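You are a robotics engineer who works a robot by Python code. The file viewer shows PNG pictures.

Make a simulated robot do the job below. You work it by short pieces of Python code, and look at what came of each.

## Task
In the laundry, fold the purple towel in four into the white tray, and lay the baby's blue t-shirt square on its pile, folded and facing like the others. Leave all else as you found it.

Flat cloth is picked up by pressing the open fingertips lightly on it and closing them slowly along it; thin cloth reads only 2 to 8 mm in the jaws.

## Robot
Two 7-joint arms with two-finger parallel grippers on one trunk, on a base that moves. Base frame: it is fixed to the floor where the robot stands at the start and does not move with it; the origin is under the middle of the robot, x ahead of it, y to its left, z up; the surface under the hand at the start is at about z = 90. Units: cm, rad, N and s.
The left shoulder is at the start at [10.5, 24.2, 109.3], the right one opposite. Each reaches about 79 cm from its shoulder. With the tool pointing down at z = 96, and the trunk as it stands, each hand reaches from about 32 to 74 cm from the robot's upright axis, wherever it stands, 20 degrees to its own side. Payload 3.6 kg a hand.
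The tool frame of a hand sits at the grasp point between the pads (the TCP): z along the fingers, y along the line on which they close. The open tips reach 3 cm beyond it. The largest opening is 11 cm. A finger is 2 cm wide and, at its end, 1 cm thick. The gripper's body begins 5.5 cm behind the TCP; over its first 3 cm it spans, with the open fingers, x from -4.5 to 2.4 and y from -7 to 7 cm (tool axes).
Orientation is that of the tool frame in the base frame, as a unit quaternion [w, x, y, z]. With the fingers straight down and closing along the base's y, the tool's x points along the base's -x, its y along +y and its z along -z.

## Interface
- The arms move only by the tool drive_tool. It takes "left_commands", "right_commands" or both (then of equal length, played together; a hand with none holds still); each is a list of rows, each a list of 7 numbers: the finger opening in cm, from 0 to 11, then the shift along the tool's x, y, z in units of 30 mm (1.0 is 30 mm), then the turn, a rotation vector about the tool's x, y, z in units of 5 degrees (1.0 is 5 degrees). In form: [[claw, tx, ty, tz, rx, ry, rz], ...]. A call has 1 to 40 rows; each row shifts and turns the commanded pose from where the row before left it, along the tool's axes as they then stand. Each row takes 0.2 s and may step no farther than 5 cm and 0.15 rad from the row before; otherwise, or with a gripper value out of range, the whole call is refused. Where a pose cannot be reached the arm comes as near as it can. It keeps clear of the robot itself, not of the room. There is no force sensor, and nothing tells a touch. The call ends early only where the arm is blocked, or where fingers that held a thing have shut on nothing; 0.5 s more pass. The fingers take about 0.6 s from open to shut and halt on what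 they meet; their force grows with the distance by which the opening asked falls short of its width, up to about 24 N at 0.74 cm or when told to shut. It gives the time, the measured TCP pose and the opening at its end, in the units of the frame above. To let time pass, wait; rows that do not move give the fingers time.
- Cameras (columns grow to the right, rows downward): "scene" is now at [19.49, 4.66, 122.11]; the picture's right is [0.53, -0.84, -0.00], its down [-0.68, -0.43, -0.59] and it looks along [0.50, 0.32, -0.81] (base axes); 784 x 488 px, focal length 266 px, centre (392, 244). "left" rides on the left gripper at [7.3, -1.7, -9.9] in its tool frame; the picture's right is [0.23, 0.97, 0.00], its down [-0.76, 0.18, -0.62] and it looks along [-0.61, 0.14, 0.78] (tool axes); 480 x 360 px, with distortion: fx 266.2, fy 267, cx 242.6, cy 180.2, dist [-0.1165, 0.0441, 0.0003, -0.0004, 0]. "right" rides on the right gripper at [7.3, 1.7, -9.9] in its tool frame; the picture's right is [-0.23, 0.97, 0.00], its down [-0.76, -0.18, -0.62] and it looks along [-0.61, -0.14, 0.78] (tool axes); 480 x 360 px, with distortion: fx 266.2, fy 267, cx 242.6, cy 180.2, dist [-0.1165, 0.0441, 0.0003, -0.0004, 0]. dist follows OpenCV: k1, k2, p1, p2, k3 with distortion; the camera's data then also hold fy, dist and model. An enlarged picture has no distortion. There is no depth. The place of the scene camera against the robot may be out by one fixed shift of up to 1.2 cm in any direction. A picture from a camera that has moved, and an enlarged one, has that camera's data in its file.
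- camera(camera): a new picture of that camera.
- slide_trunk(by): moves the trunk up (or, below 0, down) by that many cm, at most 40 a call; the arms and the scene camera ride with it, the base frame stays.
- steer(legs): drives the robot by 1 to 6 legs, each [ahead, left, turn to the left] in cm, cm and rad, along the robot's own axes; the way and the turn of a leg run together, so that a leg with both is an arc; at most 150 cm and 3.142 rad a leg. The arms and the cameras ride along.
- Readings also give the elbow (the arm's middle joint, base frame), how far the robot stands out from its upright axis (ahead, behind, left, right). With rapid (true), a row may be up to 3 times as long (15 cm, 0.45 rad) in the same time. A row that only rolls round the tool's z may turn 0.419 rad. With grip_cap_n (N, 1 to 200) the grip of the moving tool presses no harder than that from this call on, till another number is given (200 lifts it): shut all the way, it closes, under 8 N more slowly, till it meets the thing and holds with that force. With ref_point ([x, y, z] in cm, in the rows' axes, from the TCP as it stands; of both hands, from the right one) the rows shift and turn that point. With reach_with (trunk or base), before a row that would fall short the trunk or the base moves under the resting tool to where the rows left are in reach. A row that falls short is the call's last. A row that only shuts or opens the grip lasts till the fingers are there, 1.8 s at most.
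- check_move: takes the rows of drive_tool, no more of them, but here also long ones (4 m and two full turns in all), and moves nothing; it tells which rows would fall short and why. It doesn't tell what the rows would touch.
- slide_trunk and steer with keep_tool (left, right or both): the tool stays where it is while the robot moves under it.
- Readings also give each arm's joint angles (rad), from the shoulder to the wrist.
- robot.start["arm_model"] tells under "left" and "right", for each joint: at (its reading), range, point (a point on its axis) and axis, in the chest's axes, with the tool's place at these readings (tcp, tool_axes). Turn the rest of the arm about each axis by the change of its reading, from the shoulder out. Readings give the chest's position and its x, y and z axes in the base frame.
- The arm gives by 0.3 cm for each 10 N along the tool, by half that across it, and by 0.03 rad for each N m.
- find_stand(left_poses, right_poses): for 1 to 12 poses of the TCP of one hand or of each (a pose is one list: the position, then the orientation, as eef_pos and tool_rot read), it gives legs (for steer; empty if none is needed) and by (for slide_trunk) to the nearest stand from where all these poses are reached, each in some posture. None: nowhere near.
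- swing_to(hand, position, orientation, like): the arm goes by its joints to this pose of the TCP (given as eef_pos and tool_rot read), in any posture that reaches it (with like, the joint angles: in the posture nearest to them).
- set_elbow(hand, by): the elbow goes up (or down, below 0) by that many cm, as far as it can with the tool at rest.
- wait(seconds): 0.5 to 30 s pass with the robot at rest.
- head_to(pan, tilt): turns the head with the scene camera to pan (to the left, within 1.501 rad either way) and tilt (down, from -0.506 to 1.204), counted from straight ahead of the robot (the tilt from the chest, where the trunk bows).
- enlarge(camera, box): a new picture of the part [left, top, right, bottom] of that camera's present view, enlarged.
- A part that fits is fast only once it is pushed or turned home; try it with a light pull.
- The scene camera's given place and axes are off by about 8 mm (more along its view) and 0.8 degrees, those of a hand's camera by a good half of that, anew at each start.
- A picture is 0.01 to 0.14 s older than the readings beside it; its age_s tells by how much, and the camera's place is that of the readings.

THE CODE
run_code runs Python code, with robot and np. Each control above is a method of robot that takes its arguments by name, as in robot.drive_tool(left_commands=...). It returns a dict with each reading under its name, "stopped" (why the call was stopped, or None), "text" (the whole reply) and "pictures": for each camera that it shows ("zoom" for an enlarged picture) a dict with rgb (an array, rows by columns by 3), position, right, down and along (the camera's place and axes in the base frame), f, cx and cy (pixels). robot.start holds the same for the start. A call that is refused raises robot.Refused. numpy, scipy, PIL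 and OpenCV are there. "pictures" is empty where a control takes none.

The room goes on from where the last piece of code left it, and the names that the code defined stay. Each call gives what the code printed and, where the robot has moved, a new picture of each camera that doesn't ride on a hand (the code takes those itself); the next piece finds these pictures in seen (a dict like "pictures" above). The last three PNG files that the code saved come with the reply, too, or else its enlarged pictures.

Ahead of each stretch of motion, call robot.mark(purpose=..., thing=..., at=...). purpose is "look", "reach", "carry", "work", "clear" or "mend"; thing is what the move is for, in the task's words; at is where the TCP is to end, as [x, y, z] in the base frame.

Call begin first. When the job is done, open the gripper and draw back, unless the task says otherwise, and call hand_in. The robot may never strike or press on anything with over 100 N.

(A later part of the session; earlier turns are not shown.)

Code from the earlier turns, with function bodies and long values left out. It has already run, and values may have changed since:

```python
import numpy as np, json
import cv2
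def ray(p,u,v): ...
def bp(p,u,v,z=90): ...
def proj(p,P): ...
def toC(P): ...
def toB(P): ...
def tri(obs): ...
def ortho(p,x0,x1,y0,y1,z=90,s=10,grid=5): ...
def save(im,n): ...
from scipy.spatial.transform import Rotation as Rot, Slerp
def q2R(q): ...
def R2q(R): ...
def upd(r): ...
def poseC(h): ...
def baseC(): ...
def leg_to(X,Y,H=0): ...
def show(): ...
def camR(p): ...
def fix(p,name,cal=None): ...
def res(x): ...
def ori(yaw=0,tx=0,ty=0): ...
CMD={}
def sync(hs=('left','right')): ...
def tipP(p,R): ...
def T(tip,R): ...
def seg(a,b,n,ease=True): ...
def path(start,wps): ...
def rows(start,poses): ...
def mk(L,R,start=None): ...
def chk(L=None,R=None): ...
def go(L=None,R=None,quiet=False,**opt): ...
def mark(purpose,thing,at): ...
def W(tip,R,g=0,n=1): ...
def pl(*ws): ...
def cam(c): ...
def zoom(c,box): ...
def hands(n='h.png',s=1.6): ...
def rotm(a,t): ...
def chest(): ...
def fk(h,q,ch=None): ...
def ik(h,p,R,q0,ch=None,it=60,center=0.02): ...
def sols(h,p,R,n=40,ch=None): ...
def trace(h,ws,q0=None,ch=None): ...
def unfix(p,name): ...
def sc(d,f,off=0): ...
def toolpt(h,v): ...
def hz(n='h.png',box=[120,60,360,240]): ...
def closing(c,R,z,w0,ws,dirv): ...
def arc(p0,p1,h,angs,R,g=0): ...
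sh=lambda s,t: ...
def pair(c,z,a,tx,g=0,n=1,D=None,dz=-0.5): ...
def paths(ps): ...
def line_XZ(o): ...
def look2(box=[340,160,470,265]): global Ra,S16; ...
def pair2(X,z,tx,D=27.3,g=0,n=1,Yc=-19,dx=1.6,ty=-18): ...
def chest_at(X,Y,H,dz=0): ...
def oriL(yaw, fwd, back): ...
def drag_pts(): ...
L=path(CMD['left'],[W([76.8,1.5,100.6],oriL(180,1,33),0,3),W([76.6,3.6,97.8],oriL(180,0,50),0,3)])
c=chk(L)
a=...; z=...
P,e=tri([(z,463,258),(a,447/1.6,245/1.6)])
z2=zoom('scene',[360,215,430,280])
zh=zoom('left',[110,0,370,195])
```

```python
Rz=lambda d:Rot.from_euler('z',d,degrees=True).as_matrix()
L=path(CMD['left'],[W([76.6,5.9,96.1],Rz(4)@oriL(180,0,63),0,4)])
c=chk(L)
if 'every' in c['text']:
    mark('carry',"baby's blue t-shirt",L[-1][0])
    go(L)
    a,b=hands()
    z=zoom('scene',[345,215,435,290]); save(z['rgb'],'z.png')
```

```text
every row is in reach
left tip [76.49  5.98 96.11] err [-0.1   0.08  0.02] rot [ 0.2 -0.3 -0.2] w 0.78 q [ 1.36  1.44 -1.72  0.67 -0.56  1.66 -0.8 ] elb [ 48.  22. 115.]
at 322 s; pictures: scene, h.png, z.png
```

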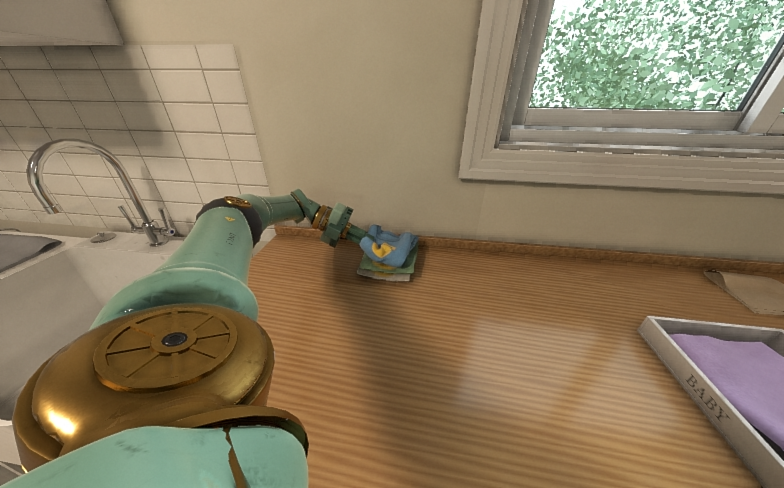

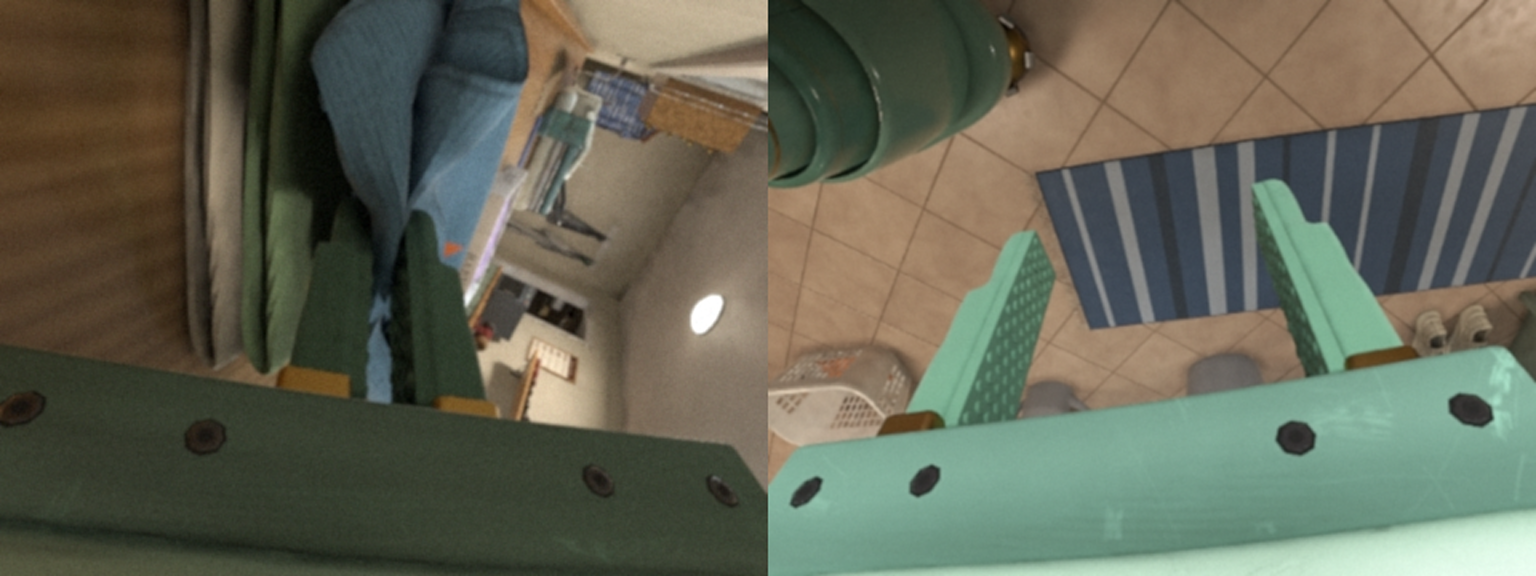

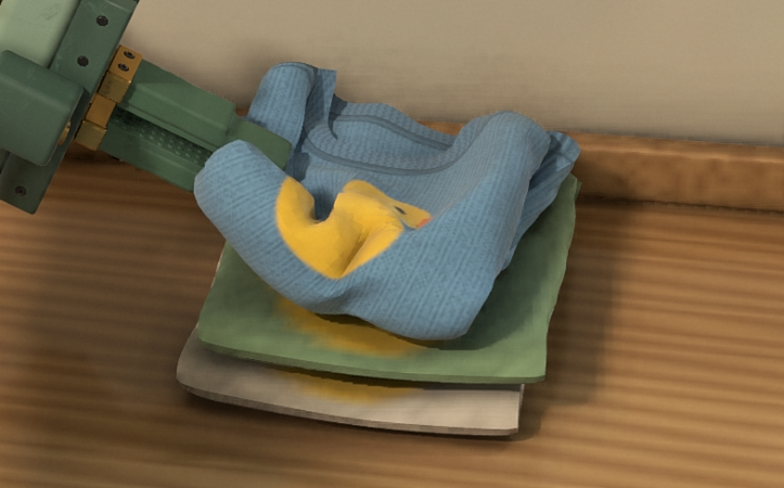

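```python
R0=CMD['left'][1];t0=tipP(*CMD['left'][:2]);up=-R0[:,1] if R0[2,1]<0 else R0[:,1]
print(up.round(2))
t1=t0+up*0.5+np.array([0,-0.5,-0.2]);t2=t0+up*1.1+np.array([0,-0.6,-0.2])
L=[list(W(t1,R0,1.9)[:3]),list(W(t2,R0,3.2)[:3]),list(W(t2,R0,3.2)[:3])]
L+=path(L[-1],[W(t2+np.array([-0.3,3.0,0.1]),Rz(3)@oriL(180,0,61),3.2,2),W(t2+np.array([-0.8,7,1.0]),Rz(2)@oriL(180,0,53),3.2,2),W(t2+np.array([-1.5,8,5.5]),oriL(180,2,36),3.2,3)])
c=chk(L)
if 'every' in c['text']:
    mark('clear',"baby's blue t-shirt",L[-1][0])
    go(L)
    a,b=hands()
    z=zoom('scene',[345,215,435,290]); save(z['rgb'],'z.png')
```

```text
[ 0.03 -0.45  0.89]
every row is in reach
left tip [ 75.1   12.76 102.42] err [-0.04 -0.05  0.05] rot [0.4 0.  0.1] w 3.2 q [ 1.76  1.59 -1.49  0.88 -1.63  1.88 -0.48] elb [ 45.  25. 118.]
at 325 s; pictures: scene, h.png, z.png
```

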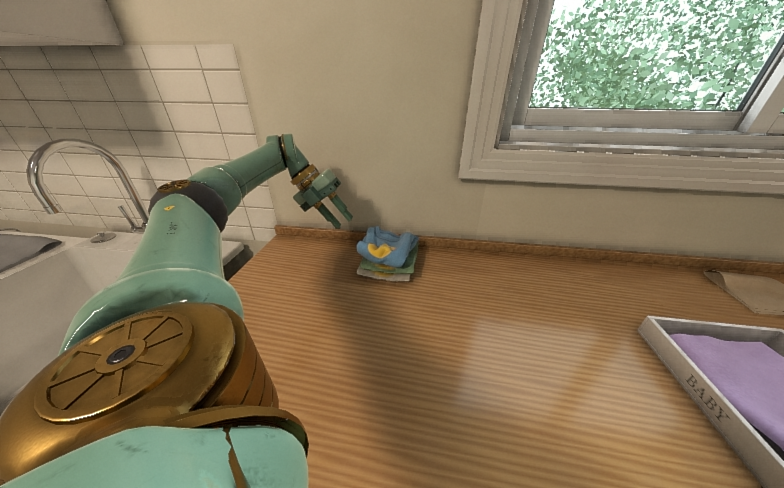

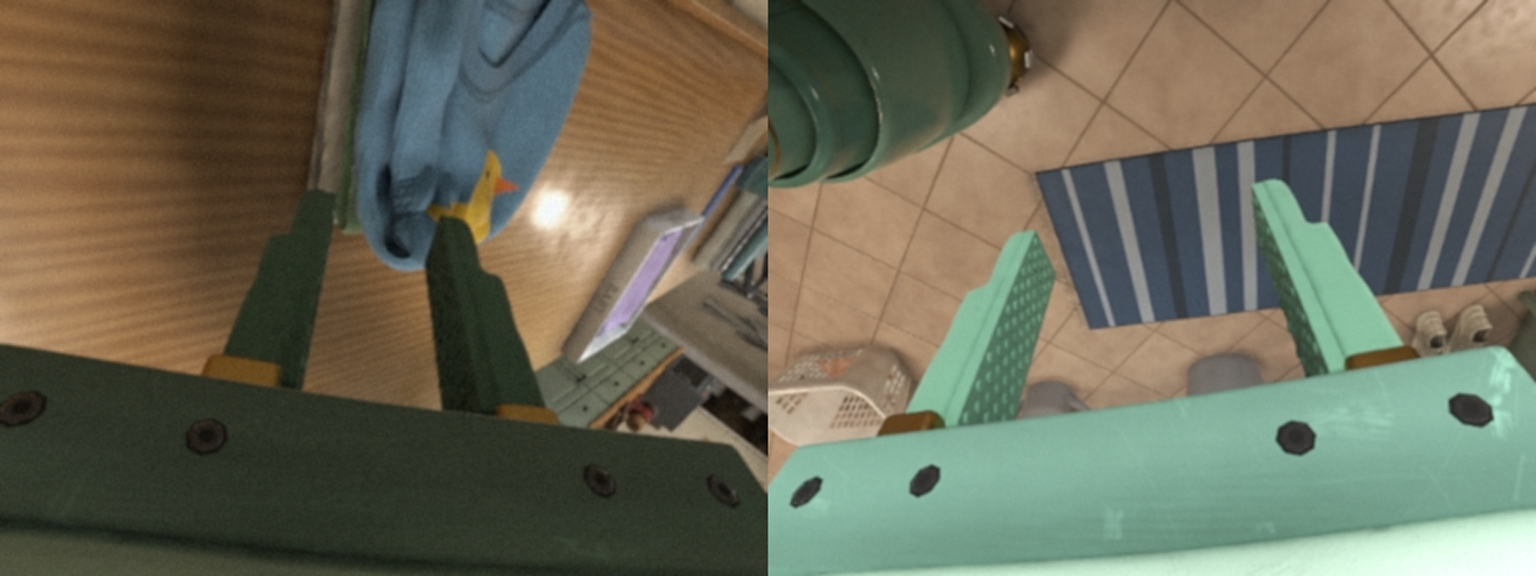

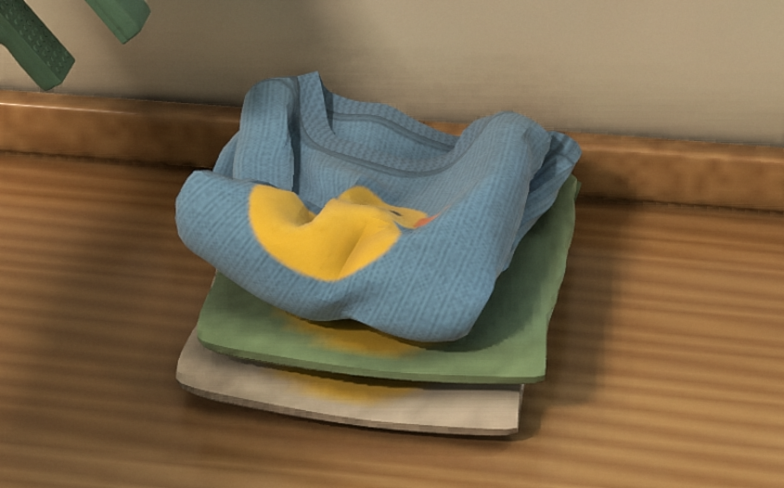

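```python
zh=zoom('left',[170,0,400,180]);print(zh['rgb'].shape);save(cv2.resize(zh['rgb'],None,fx=2.4,fy=2.4,interpolation=cv2.INTER_CUBIC),'zh.png')
z2=zoom('scene',[350,220,426,284]);print(z2['rgb'].shape);save(cv2.resize(z2['rgb'],None,fx=1.8,fy=1.8,interpolation=cv2.INTER_CUBIC),'z2.png')
for n,(u,v),(uh,vh) in [('beak',(433,217),(517,186)),('eye',(400,211),(488,175)),('collar front',(385,175),(490,100)),('pileFL',(198,340),(348,232))]:
    P,e=tri([(z,u,v),(a,uh/1.6,vh/1.6)]);print(n,toC(P).round(1),e)
save(ortho(z,62,92,-12,16,z=96.5,s=25,grid=5),'o.png')
```

```text
(358, 480, 3)
(488, 784, 3)
beak [73.2 -1.3 97.8] [array([ 1.5, -1.7]), array([-0.9,  0.2])]
eye [73.8  0.5 97.2] [array([-6.1,  6.3]), array([ 3.7, -0.7])]
collar front [77.9  1.8 96.3] [array([-4.7,  5.1]), array([ 3.4, -0.8])]
pileFL [68.6  7.6 93.7] [array([-2.2,  1.1]), array([ 0.9, -0.4])]
at 325 s; pictures: zh.png, z2.png, o.png
```

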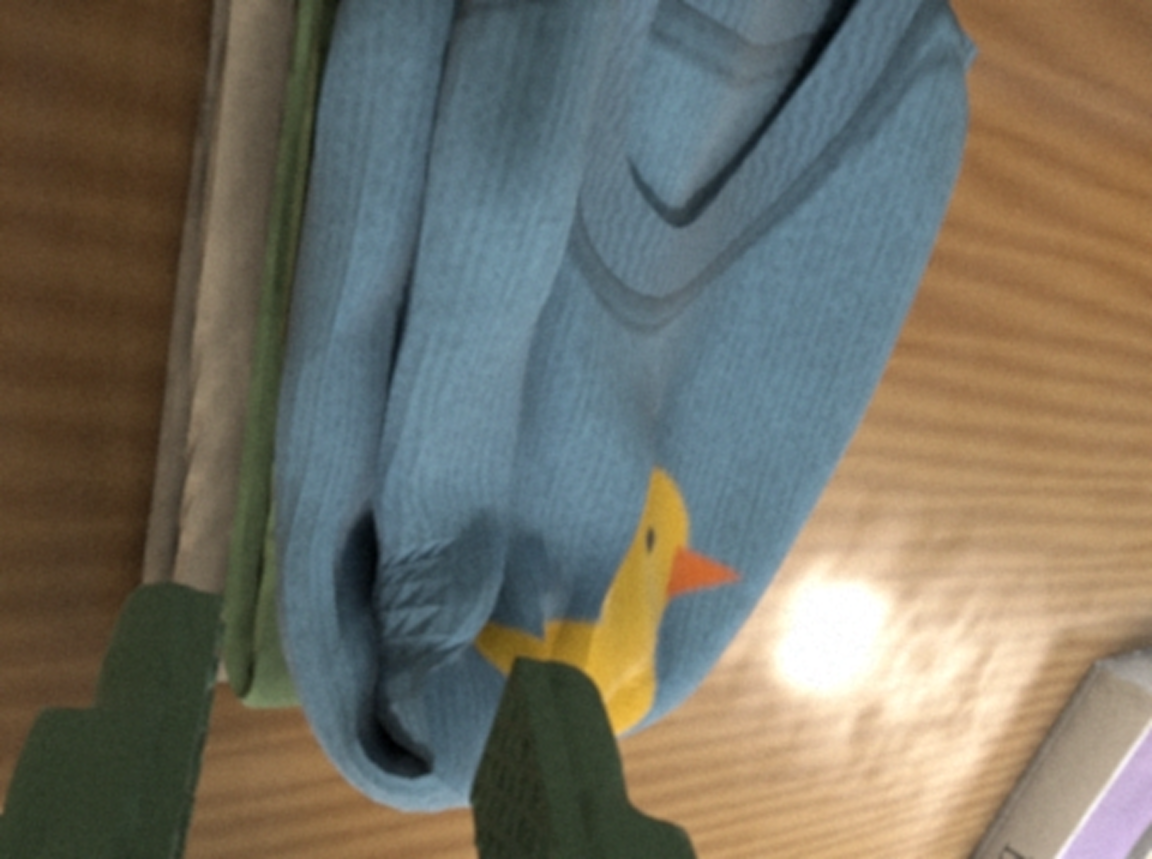

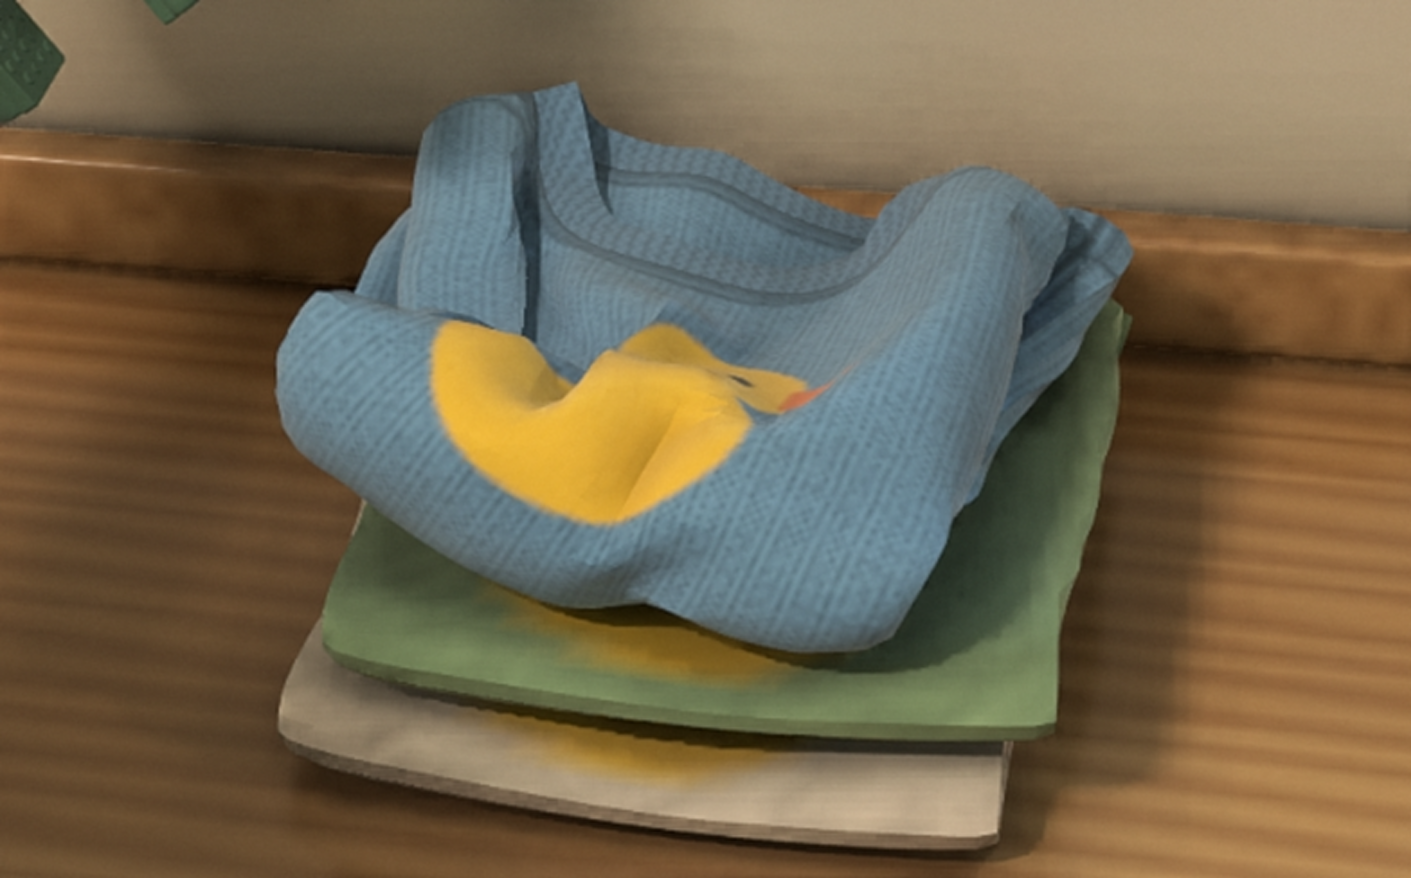

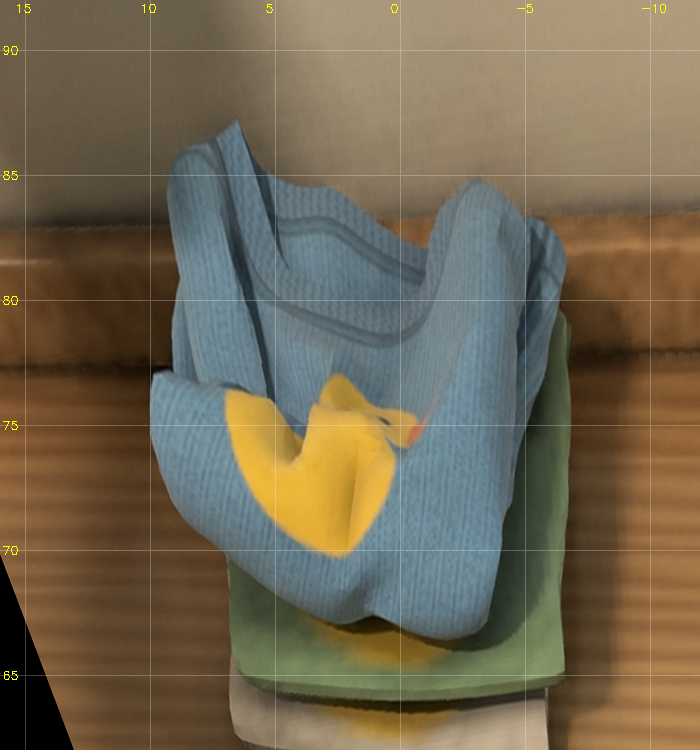

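```python
Rf=ori(180,10)
L=path(CMD['left'],[W([73.6,6.5,103.2],oriL(180,7,15),4.0,3),W([72.7,2.2,100.6],Rf,4.5,3),W([72.6,2.1,97.2],Rf,4.5,3)])
L+=[list(W([72.6-0.08*i,2.1-0.04*i,z_],Rf,w_)[:3]) for i,(z_,w_) in enumerate([(96.7,5.2),(96.3,6.0),(96.1,6.8),(95.9,7.6),(95.8,8.4),(95.8,9.2)],1)]
c=chk(L)
if 'every' in c['text']:
    mark('work',"baby's blue t-shirt",L[-1][0])
    go(L)
    a,b=hands()
    z=zoom('scene',[345,215,435,290]); save(z['rgb'],'z.png')
```

```text
every row is in reach
left tip [72.11  1.9  95.87] err [-0.01  0.03  0.07] rot [ 0.2  0.  -0. ] w 9.13 q [ 1.7   1.46 -1.56  1.54 -2.25  1.75  0.35] elb [ 48.  22. 118.]
at 328 s; pictures: scene, h.png, z.png
```

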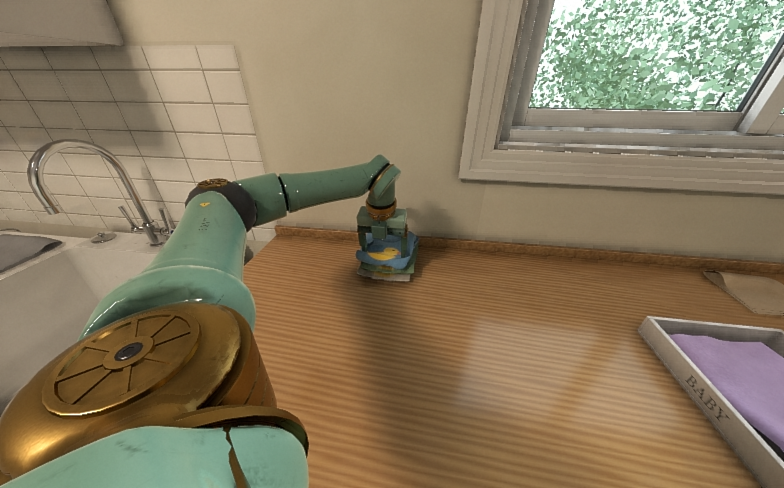

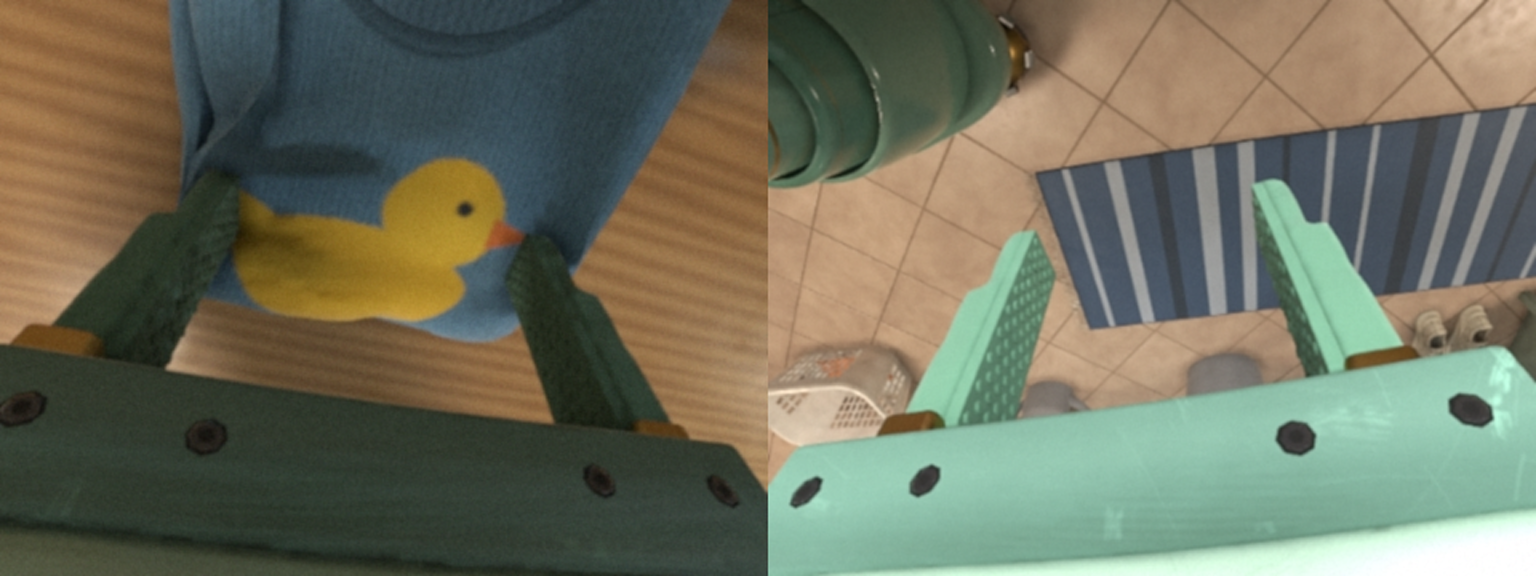

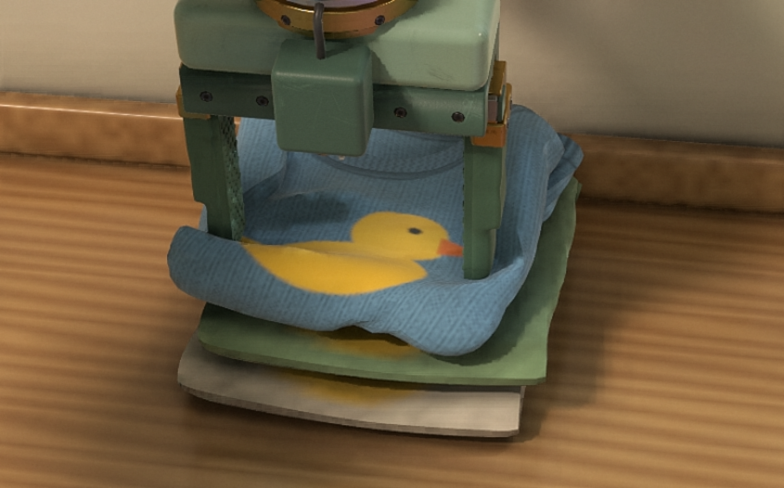

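```python
Rc=ori(180,20)
L=path(CMD['left'],[W([71.6,0.5,95.8],Rf,9.2,4),W([71.8,0.5,98.5],ori(180,12),9.2,2),W([75.0,1.0,102.5],ori(180,16),7,3),W([78.6,1.6,101.8],Rc,4.5,3)])
c=chk(L)
if 'every' in c['text']:
    mark('work',"baby's blue t-shirt",L[-1][0])
    go(L)
    a,b=hands()
    z=zoom('scene',[345,215,435,290]); save(z['rgb'],'z.png')
    save(ortho(a,62,92,-12,16,z=96.8,s=25,grid=5),'o.png')
```

```text
every row is in reach
left tip [ 78.59   1.62 101.79] err [-0.02  0.02 -0.01] rot [-0.1 -0.1 -0.1] w 4.51 q [ 1.76  1.38 -1.47  1.38 -2.38  1.76  0.25] elb [ 49.  20. 118.]
at 331 s; pictures: scene, h.png, z.png, o.png
```

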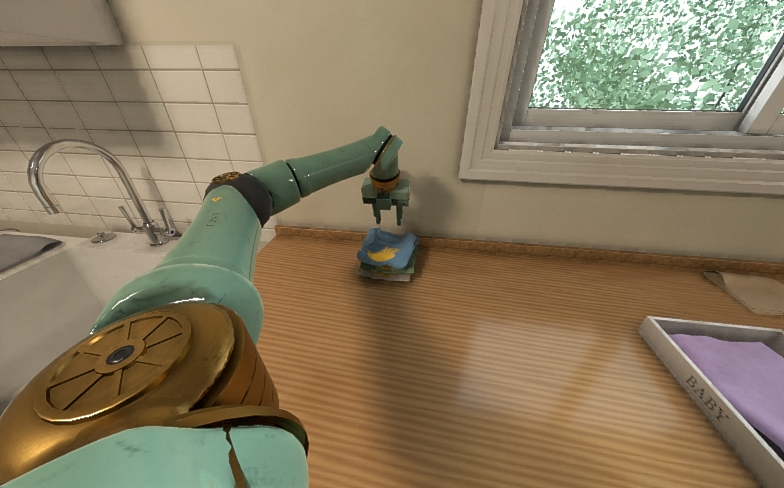

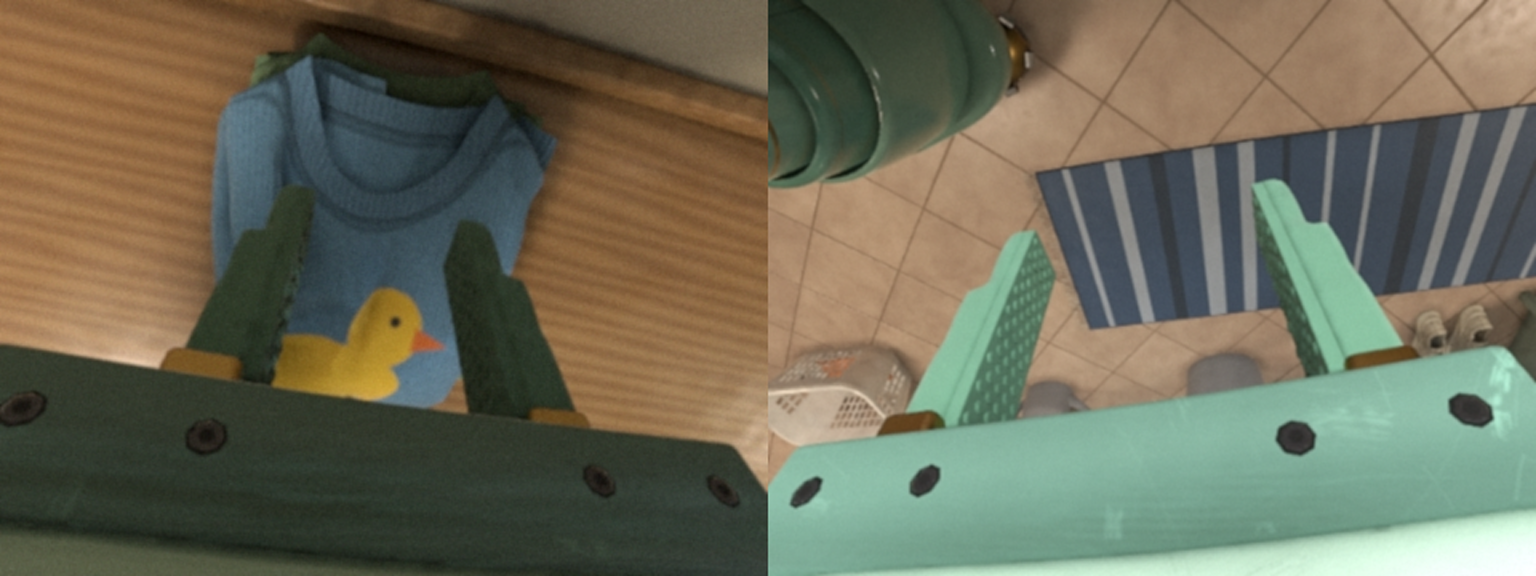

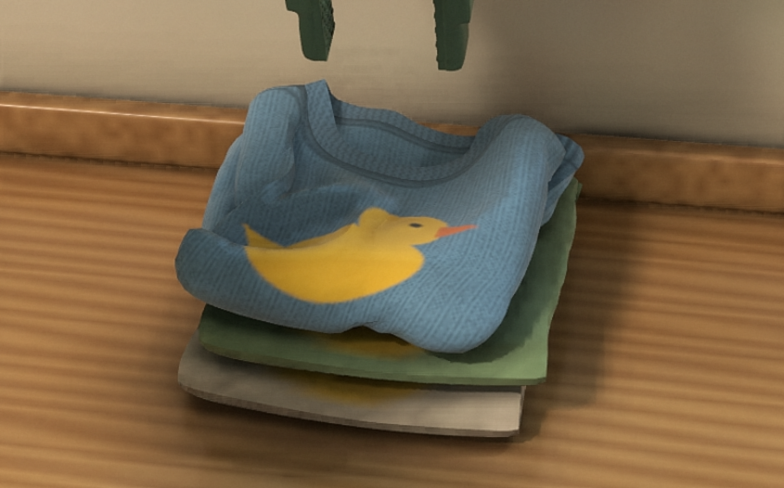

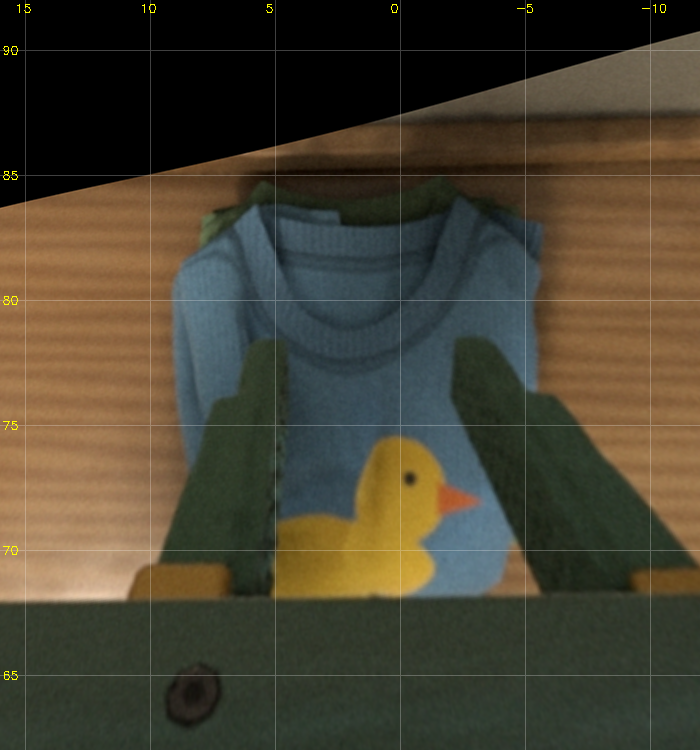

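```python
L=path(CMD['left'],[W([79.3,1.7,97.4],Rc,5.2,4)])
L+=[list(W([79.3+0.07*i,1.7-0.11*i,z_],Rc,w_)[:3]) for i,(z_,w_) in enumerate([(96.8,6.0),(96.4,6.8),(96.1,7.6),(95.9,8.4),(95.8,9.2),(95.7,10.0)],1)]
L+=[L[-1]]
L+=path(L[-1],[W([79.3,1.1,98.5],Rc,10.0,2),W([77.5,1.2,104.5],ori(180,22),10.6,3)])
c=chk(L)
if 'every' in c['text']:
    mark('work',"baby's blue t-shirt",L[-1][0])
    go(L)
    a,b=hands()
    z=zoom('scene',[345,215,435,290]); save(z['rgb'],'z.png')
    save(ortho(a,62,92,-12,16,z=96.5,s=25,grid=5),'o.png')
```

```text
every row is in reach
left tip [ 77.46   1.23 104.53] err [-0.04  0.04  0.03] rot [-0.3  0.1 -0.1] w 10.7 q [ 1.9   1.41 -1.54  1.46 -2.43  1.83  0.26] elb [ 49.  21. 119.]
at 335 s; pictures: scene, h.png, z.png, o.png
```

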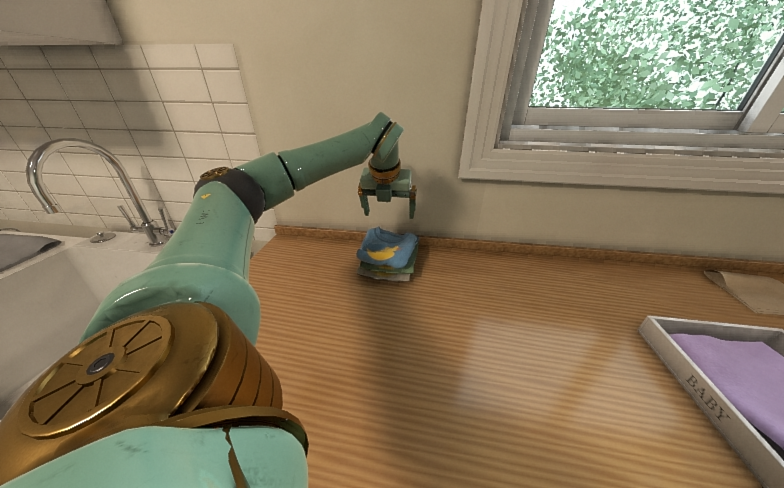

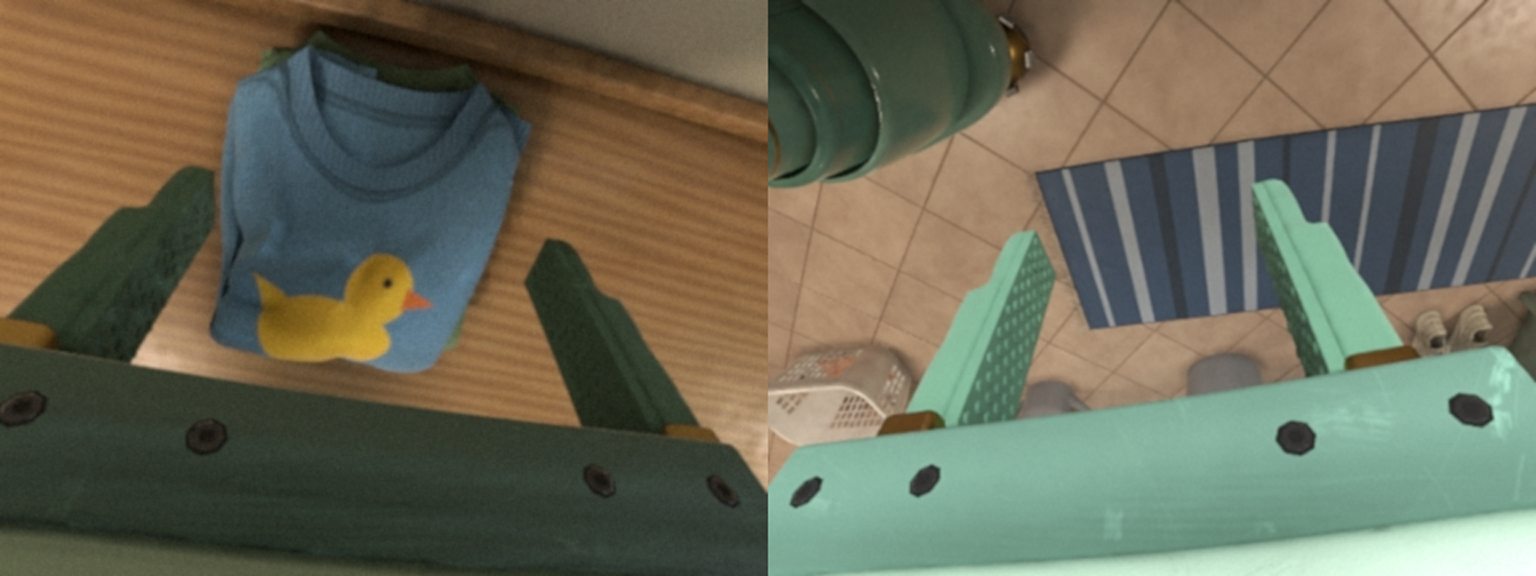

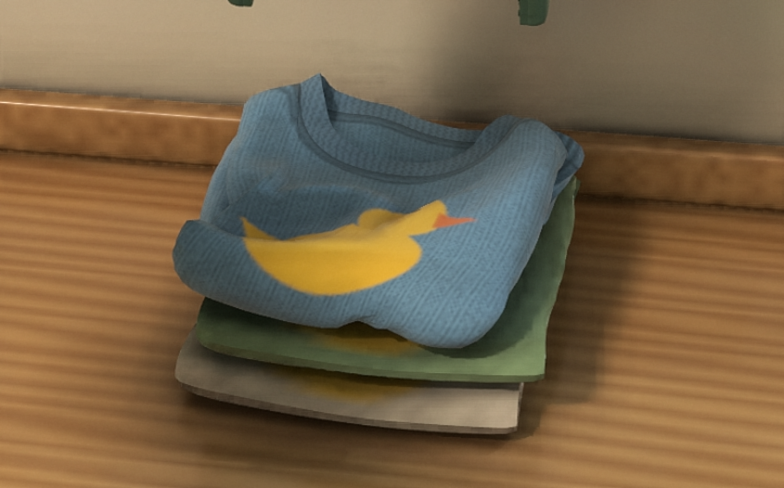

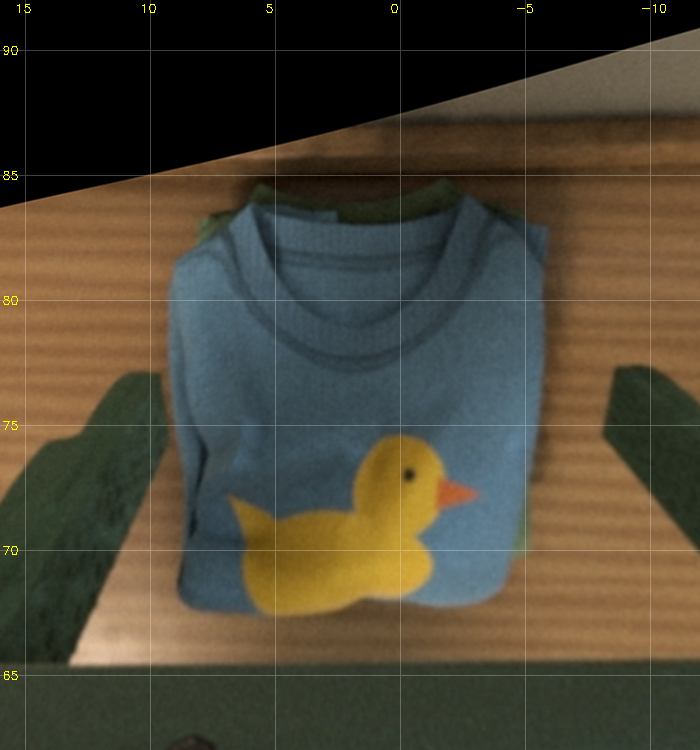

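```python
pts=[('beak',(476,219),(432,305)),('tail',(243,216),(254,274)),('collarL',(320,73),(309,47)),('collar front',(398,183),(372,199)),('hem corner R',(583,152),(531,124)),('collarR',(512,115),(482,83))]
for n,(u,v),(uh,vh) in pts:
    P,e=tri([(z,u,v),(a,uh/1.6,vh/1.6)]);print(n,toC(P).round(1),e)
for n,(uh,vh),zz in [('blue FL',(212,335),97.3),('blue FR',(432,368),95.6),('blue shL',(238,86),96.8),('blue shR',(522,140),96.5),('green collarL',(320,32),93.8),('green collarR',(468,65),93.8),('green shL',(268,50),93.7),('green FR',(455,350),93.6)]:
    print(n,toC(bp(a,uh/1.6,vh/1.6,zz)).round(1))
zh=zoom('left',[110,5,360,250]);save(cv2.resize(zh['rgb'],None,fx=2.4,fy=2.4,interpolation=cv2.INTER_CUBIC),'zh.png')
```

```text
beak [72.7 -2.9 98. ] [array([-4.1,  0.8]), array([2., 0.])]
tail [72.4  6.6 97.4] [array([-3.1, -0.6]), array([1.6, 0. ])]
collarL [83.4  5.6 98.3] [array([-1.8, -0.2]), array([1.2, 0.1])]
collar front [77.4  1.1 96.5] [array([-6.5,  0.4]), array([3.3, 0.1])]
hem corner R [83.2 -6.5 95.4] [array([-4.1,  1.7]), array([ 2.3, -0.1])]
collarR [84.3 -3.  96.4] [array([-5.1,  1.6]), array([ 3.1, -0.2])]
blue FL [68.5  8.5 97.3]
blue FR [67.9 -4.4 95.6]
blue shL [81.3  8.9 96.8]
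blue shR [82.  -5.6 96.5]
green collarL [85.2  5.8 93.8]
green collarR [85.5 -2.4 93.8]
green shL [83.7  8.4 93.7]
green FR [68.5 -6.3 93.6]
at 335 s; pictures: zh.png
```

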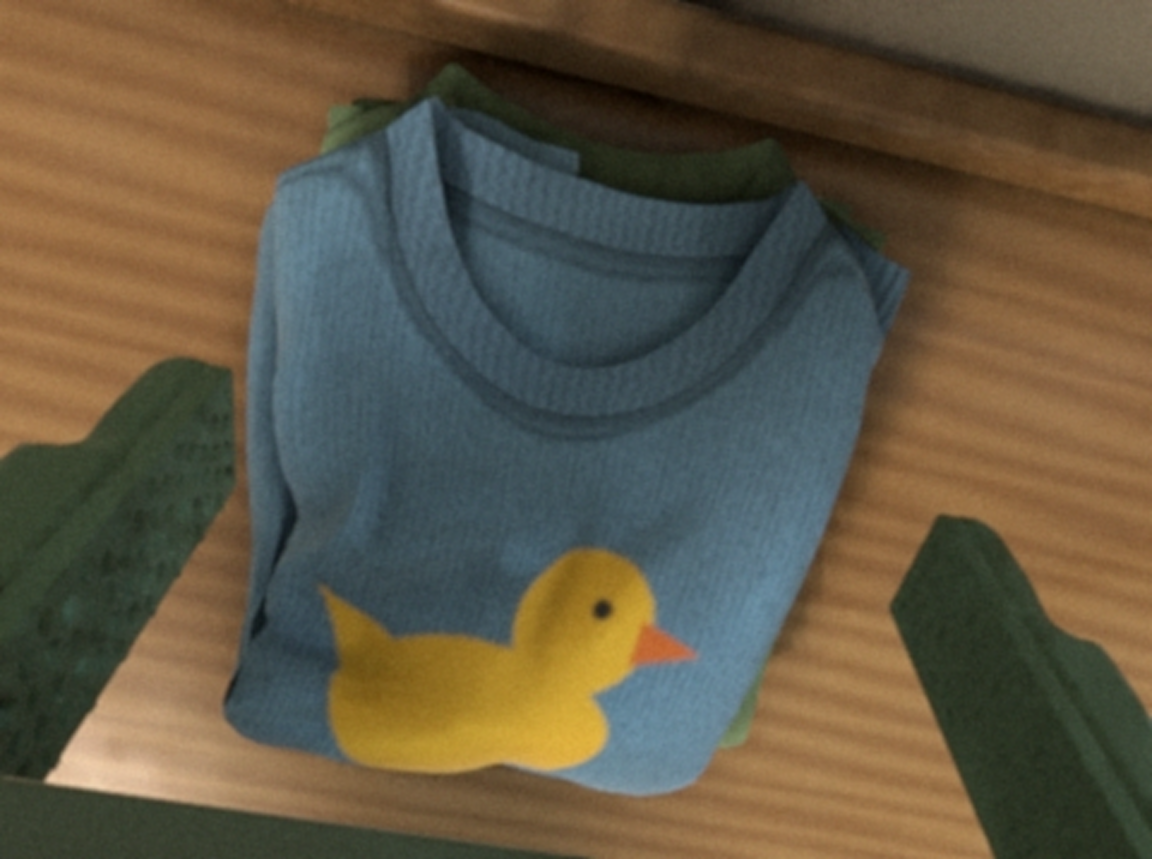

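```python
L=path(CMD['left'],[W([68,3,107.5],ori(176,16),11,4),W([55,7,108],ori(165,8),11,5)])
c=chk(L)
if 'every' in c['text']:
    mark('clear',"baby's blue t-shirt",L[-1][0])
    go(L)
    show()
    z=zoom('scene',[345,215,435,290]); save(z['rgb'],'z.png')
    zt=zoom('scene',[560,260,784,488]); save(zt['rgb'],'zt.png')
```

```text
every row is in reach
left tip [ 54.9    7.03 108.03] err [-0.12  0.03  0.03] rot [-0.1 -0.4  0.2] w 10.99 q [ 1.91  1.82 -1.28  2.19 -2.44  2.49 -0.07] elb [ 40.  31. 118.]
t 337.1 stopped None base [-0.878 -6.402 -0.799] chest [  2.6 -10.  118.1] trunk [-29.4, 46.9]
left [ 54.47   7.03 111.  ] z [ 0.15 -0.   -0.99] y [-0.25 -0.97 -0.04] w 10.99 q [1.909, 1.822, -1.278, 2.192, -2.442, 2.487, -0.073] elb [ 40.  31. 118.]
right [ -2.25 -63.57 109.99] z [-0.  0. -1.] y [ 0.08 -1.   -0.  ] w 6.97 q [2.079, 1.365, -1.604, 1.944, -2.239, 2.325, -1.136] elb [-29. -55. 121.]
at 337 s; pictures: scene, z.png, zt.png
```

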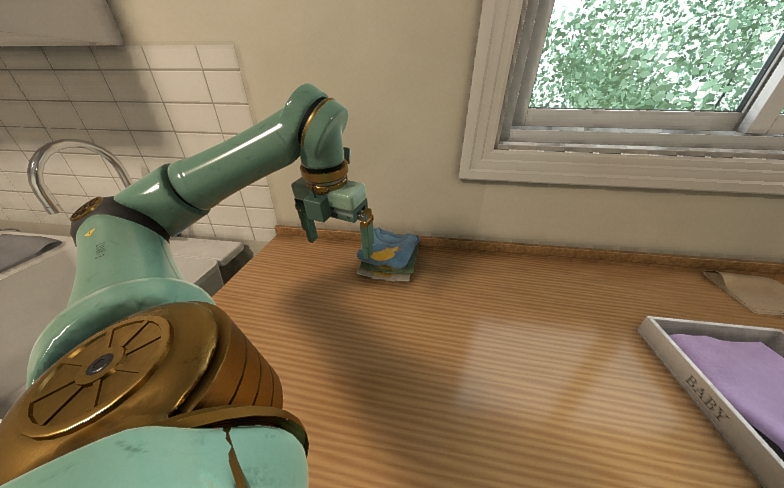

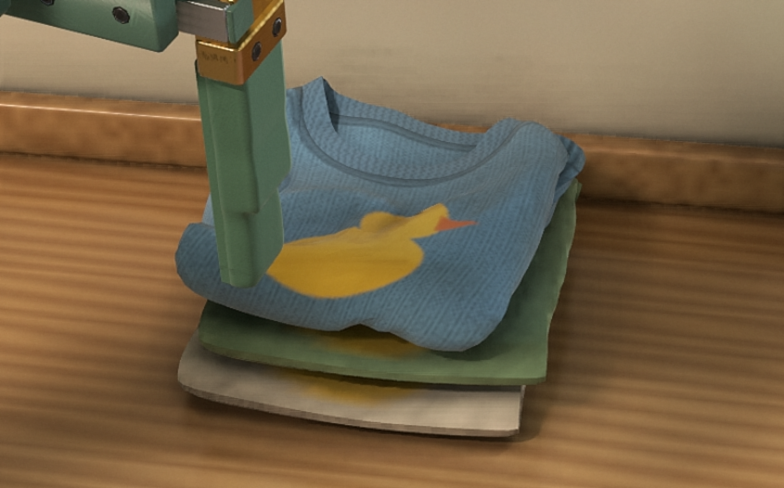

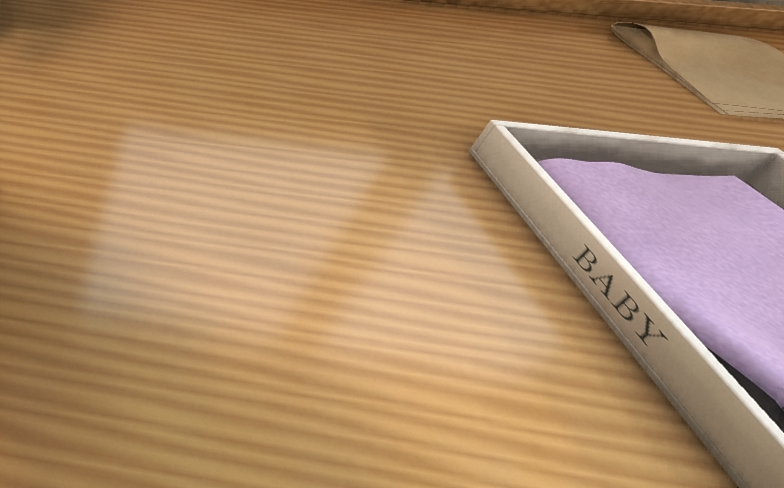

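Request:
hand_in()

```text
Handed in.
```

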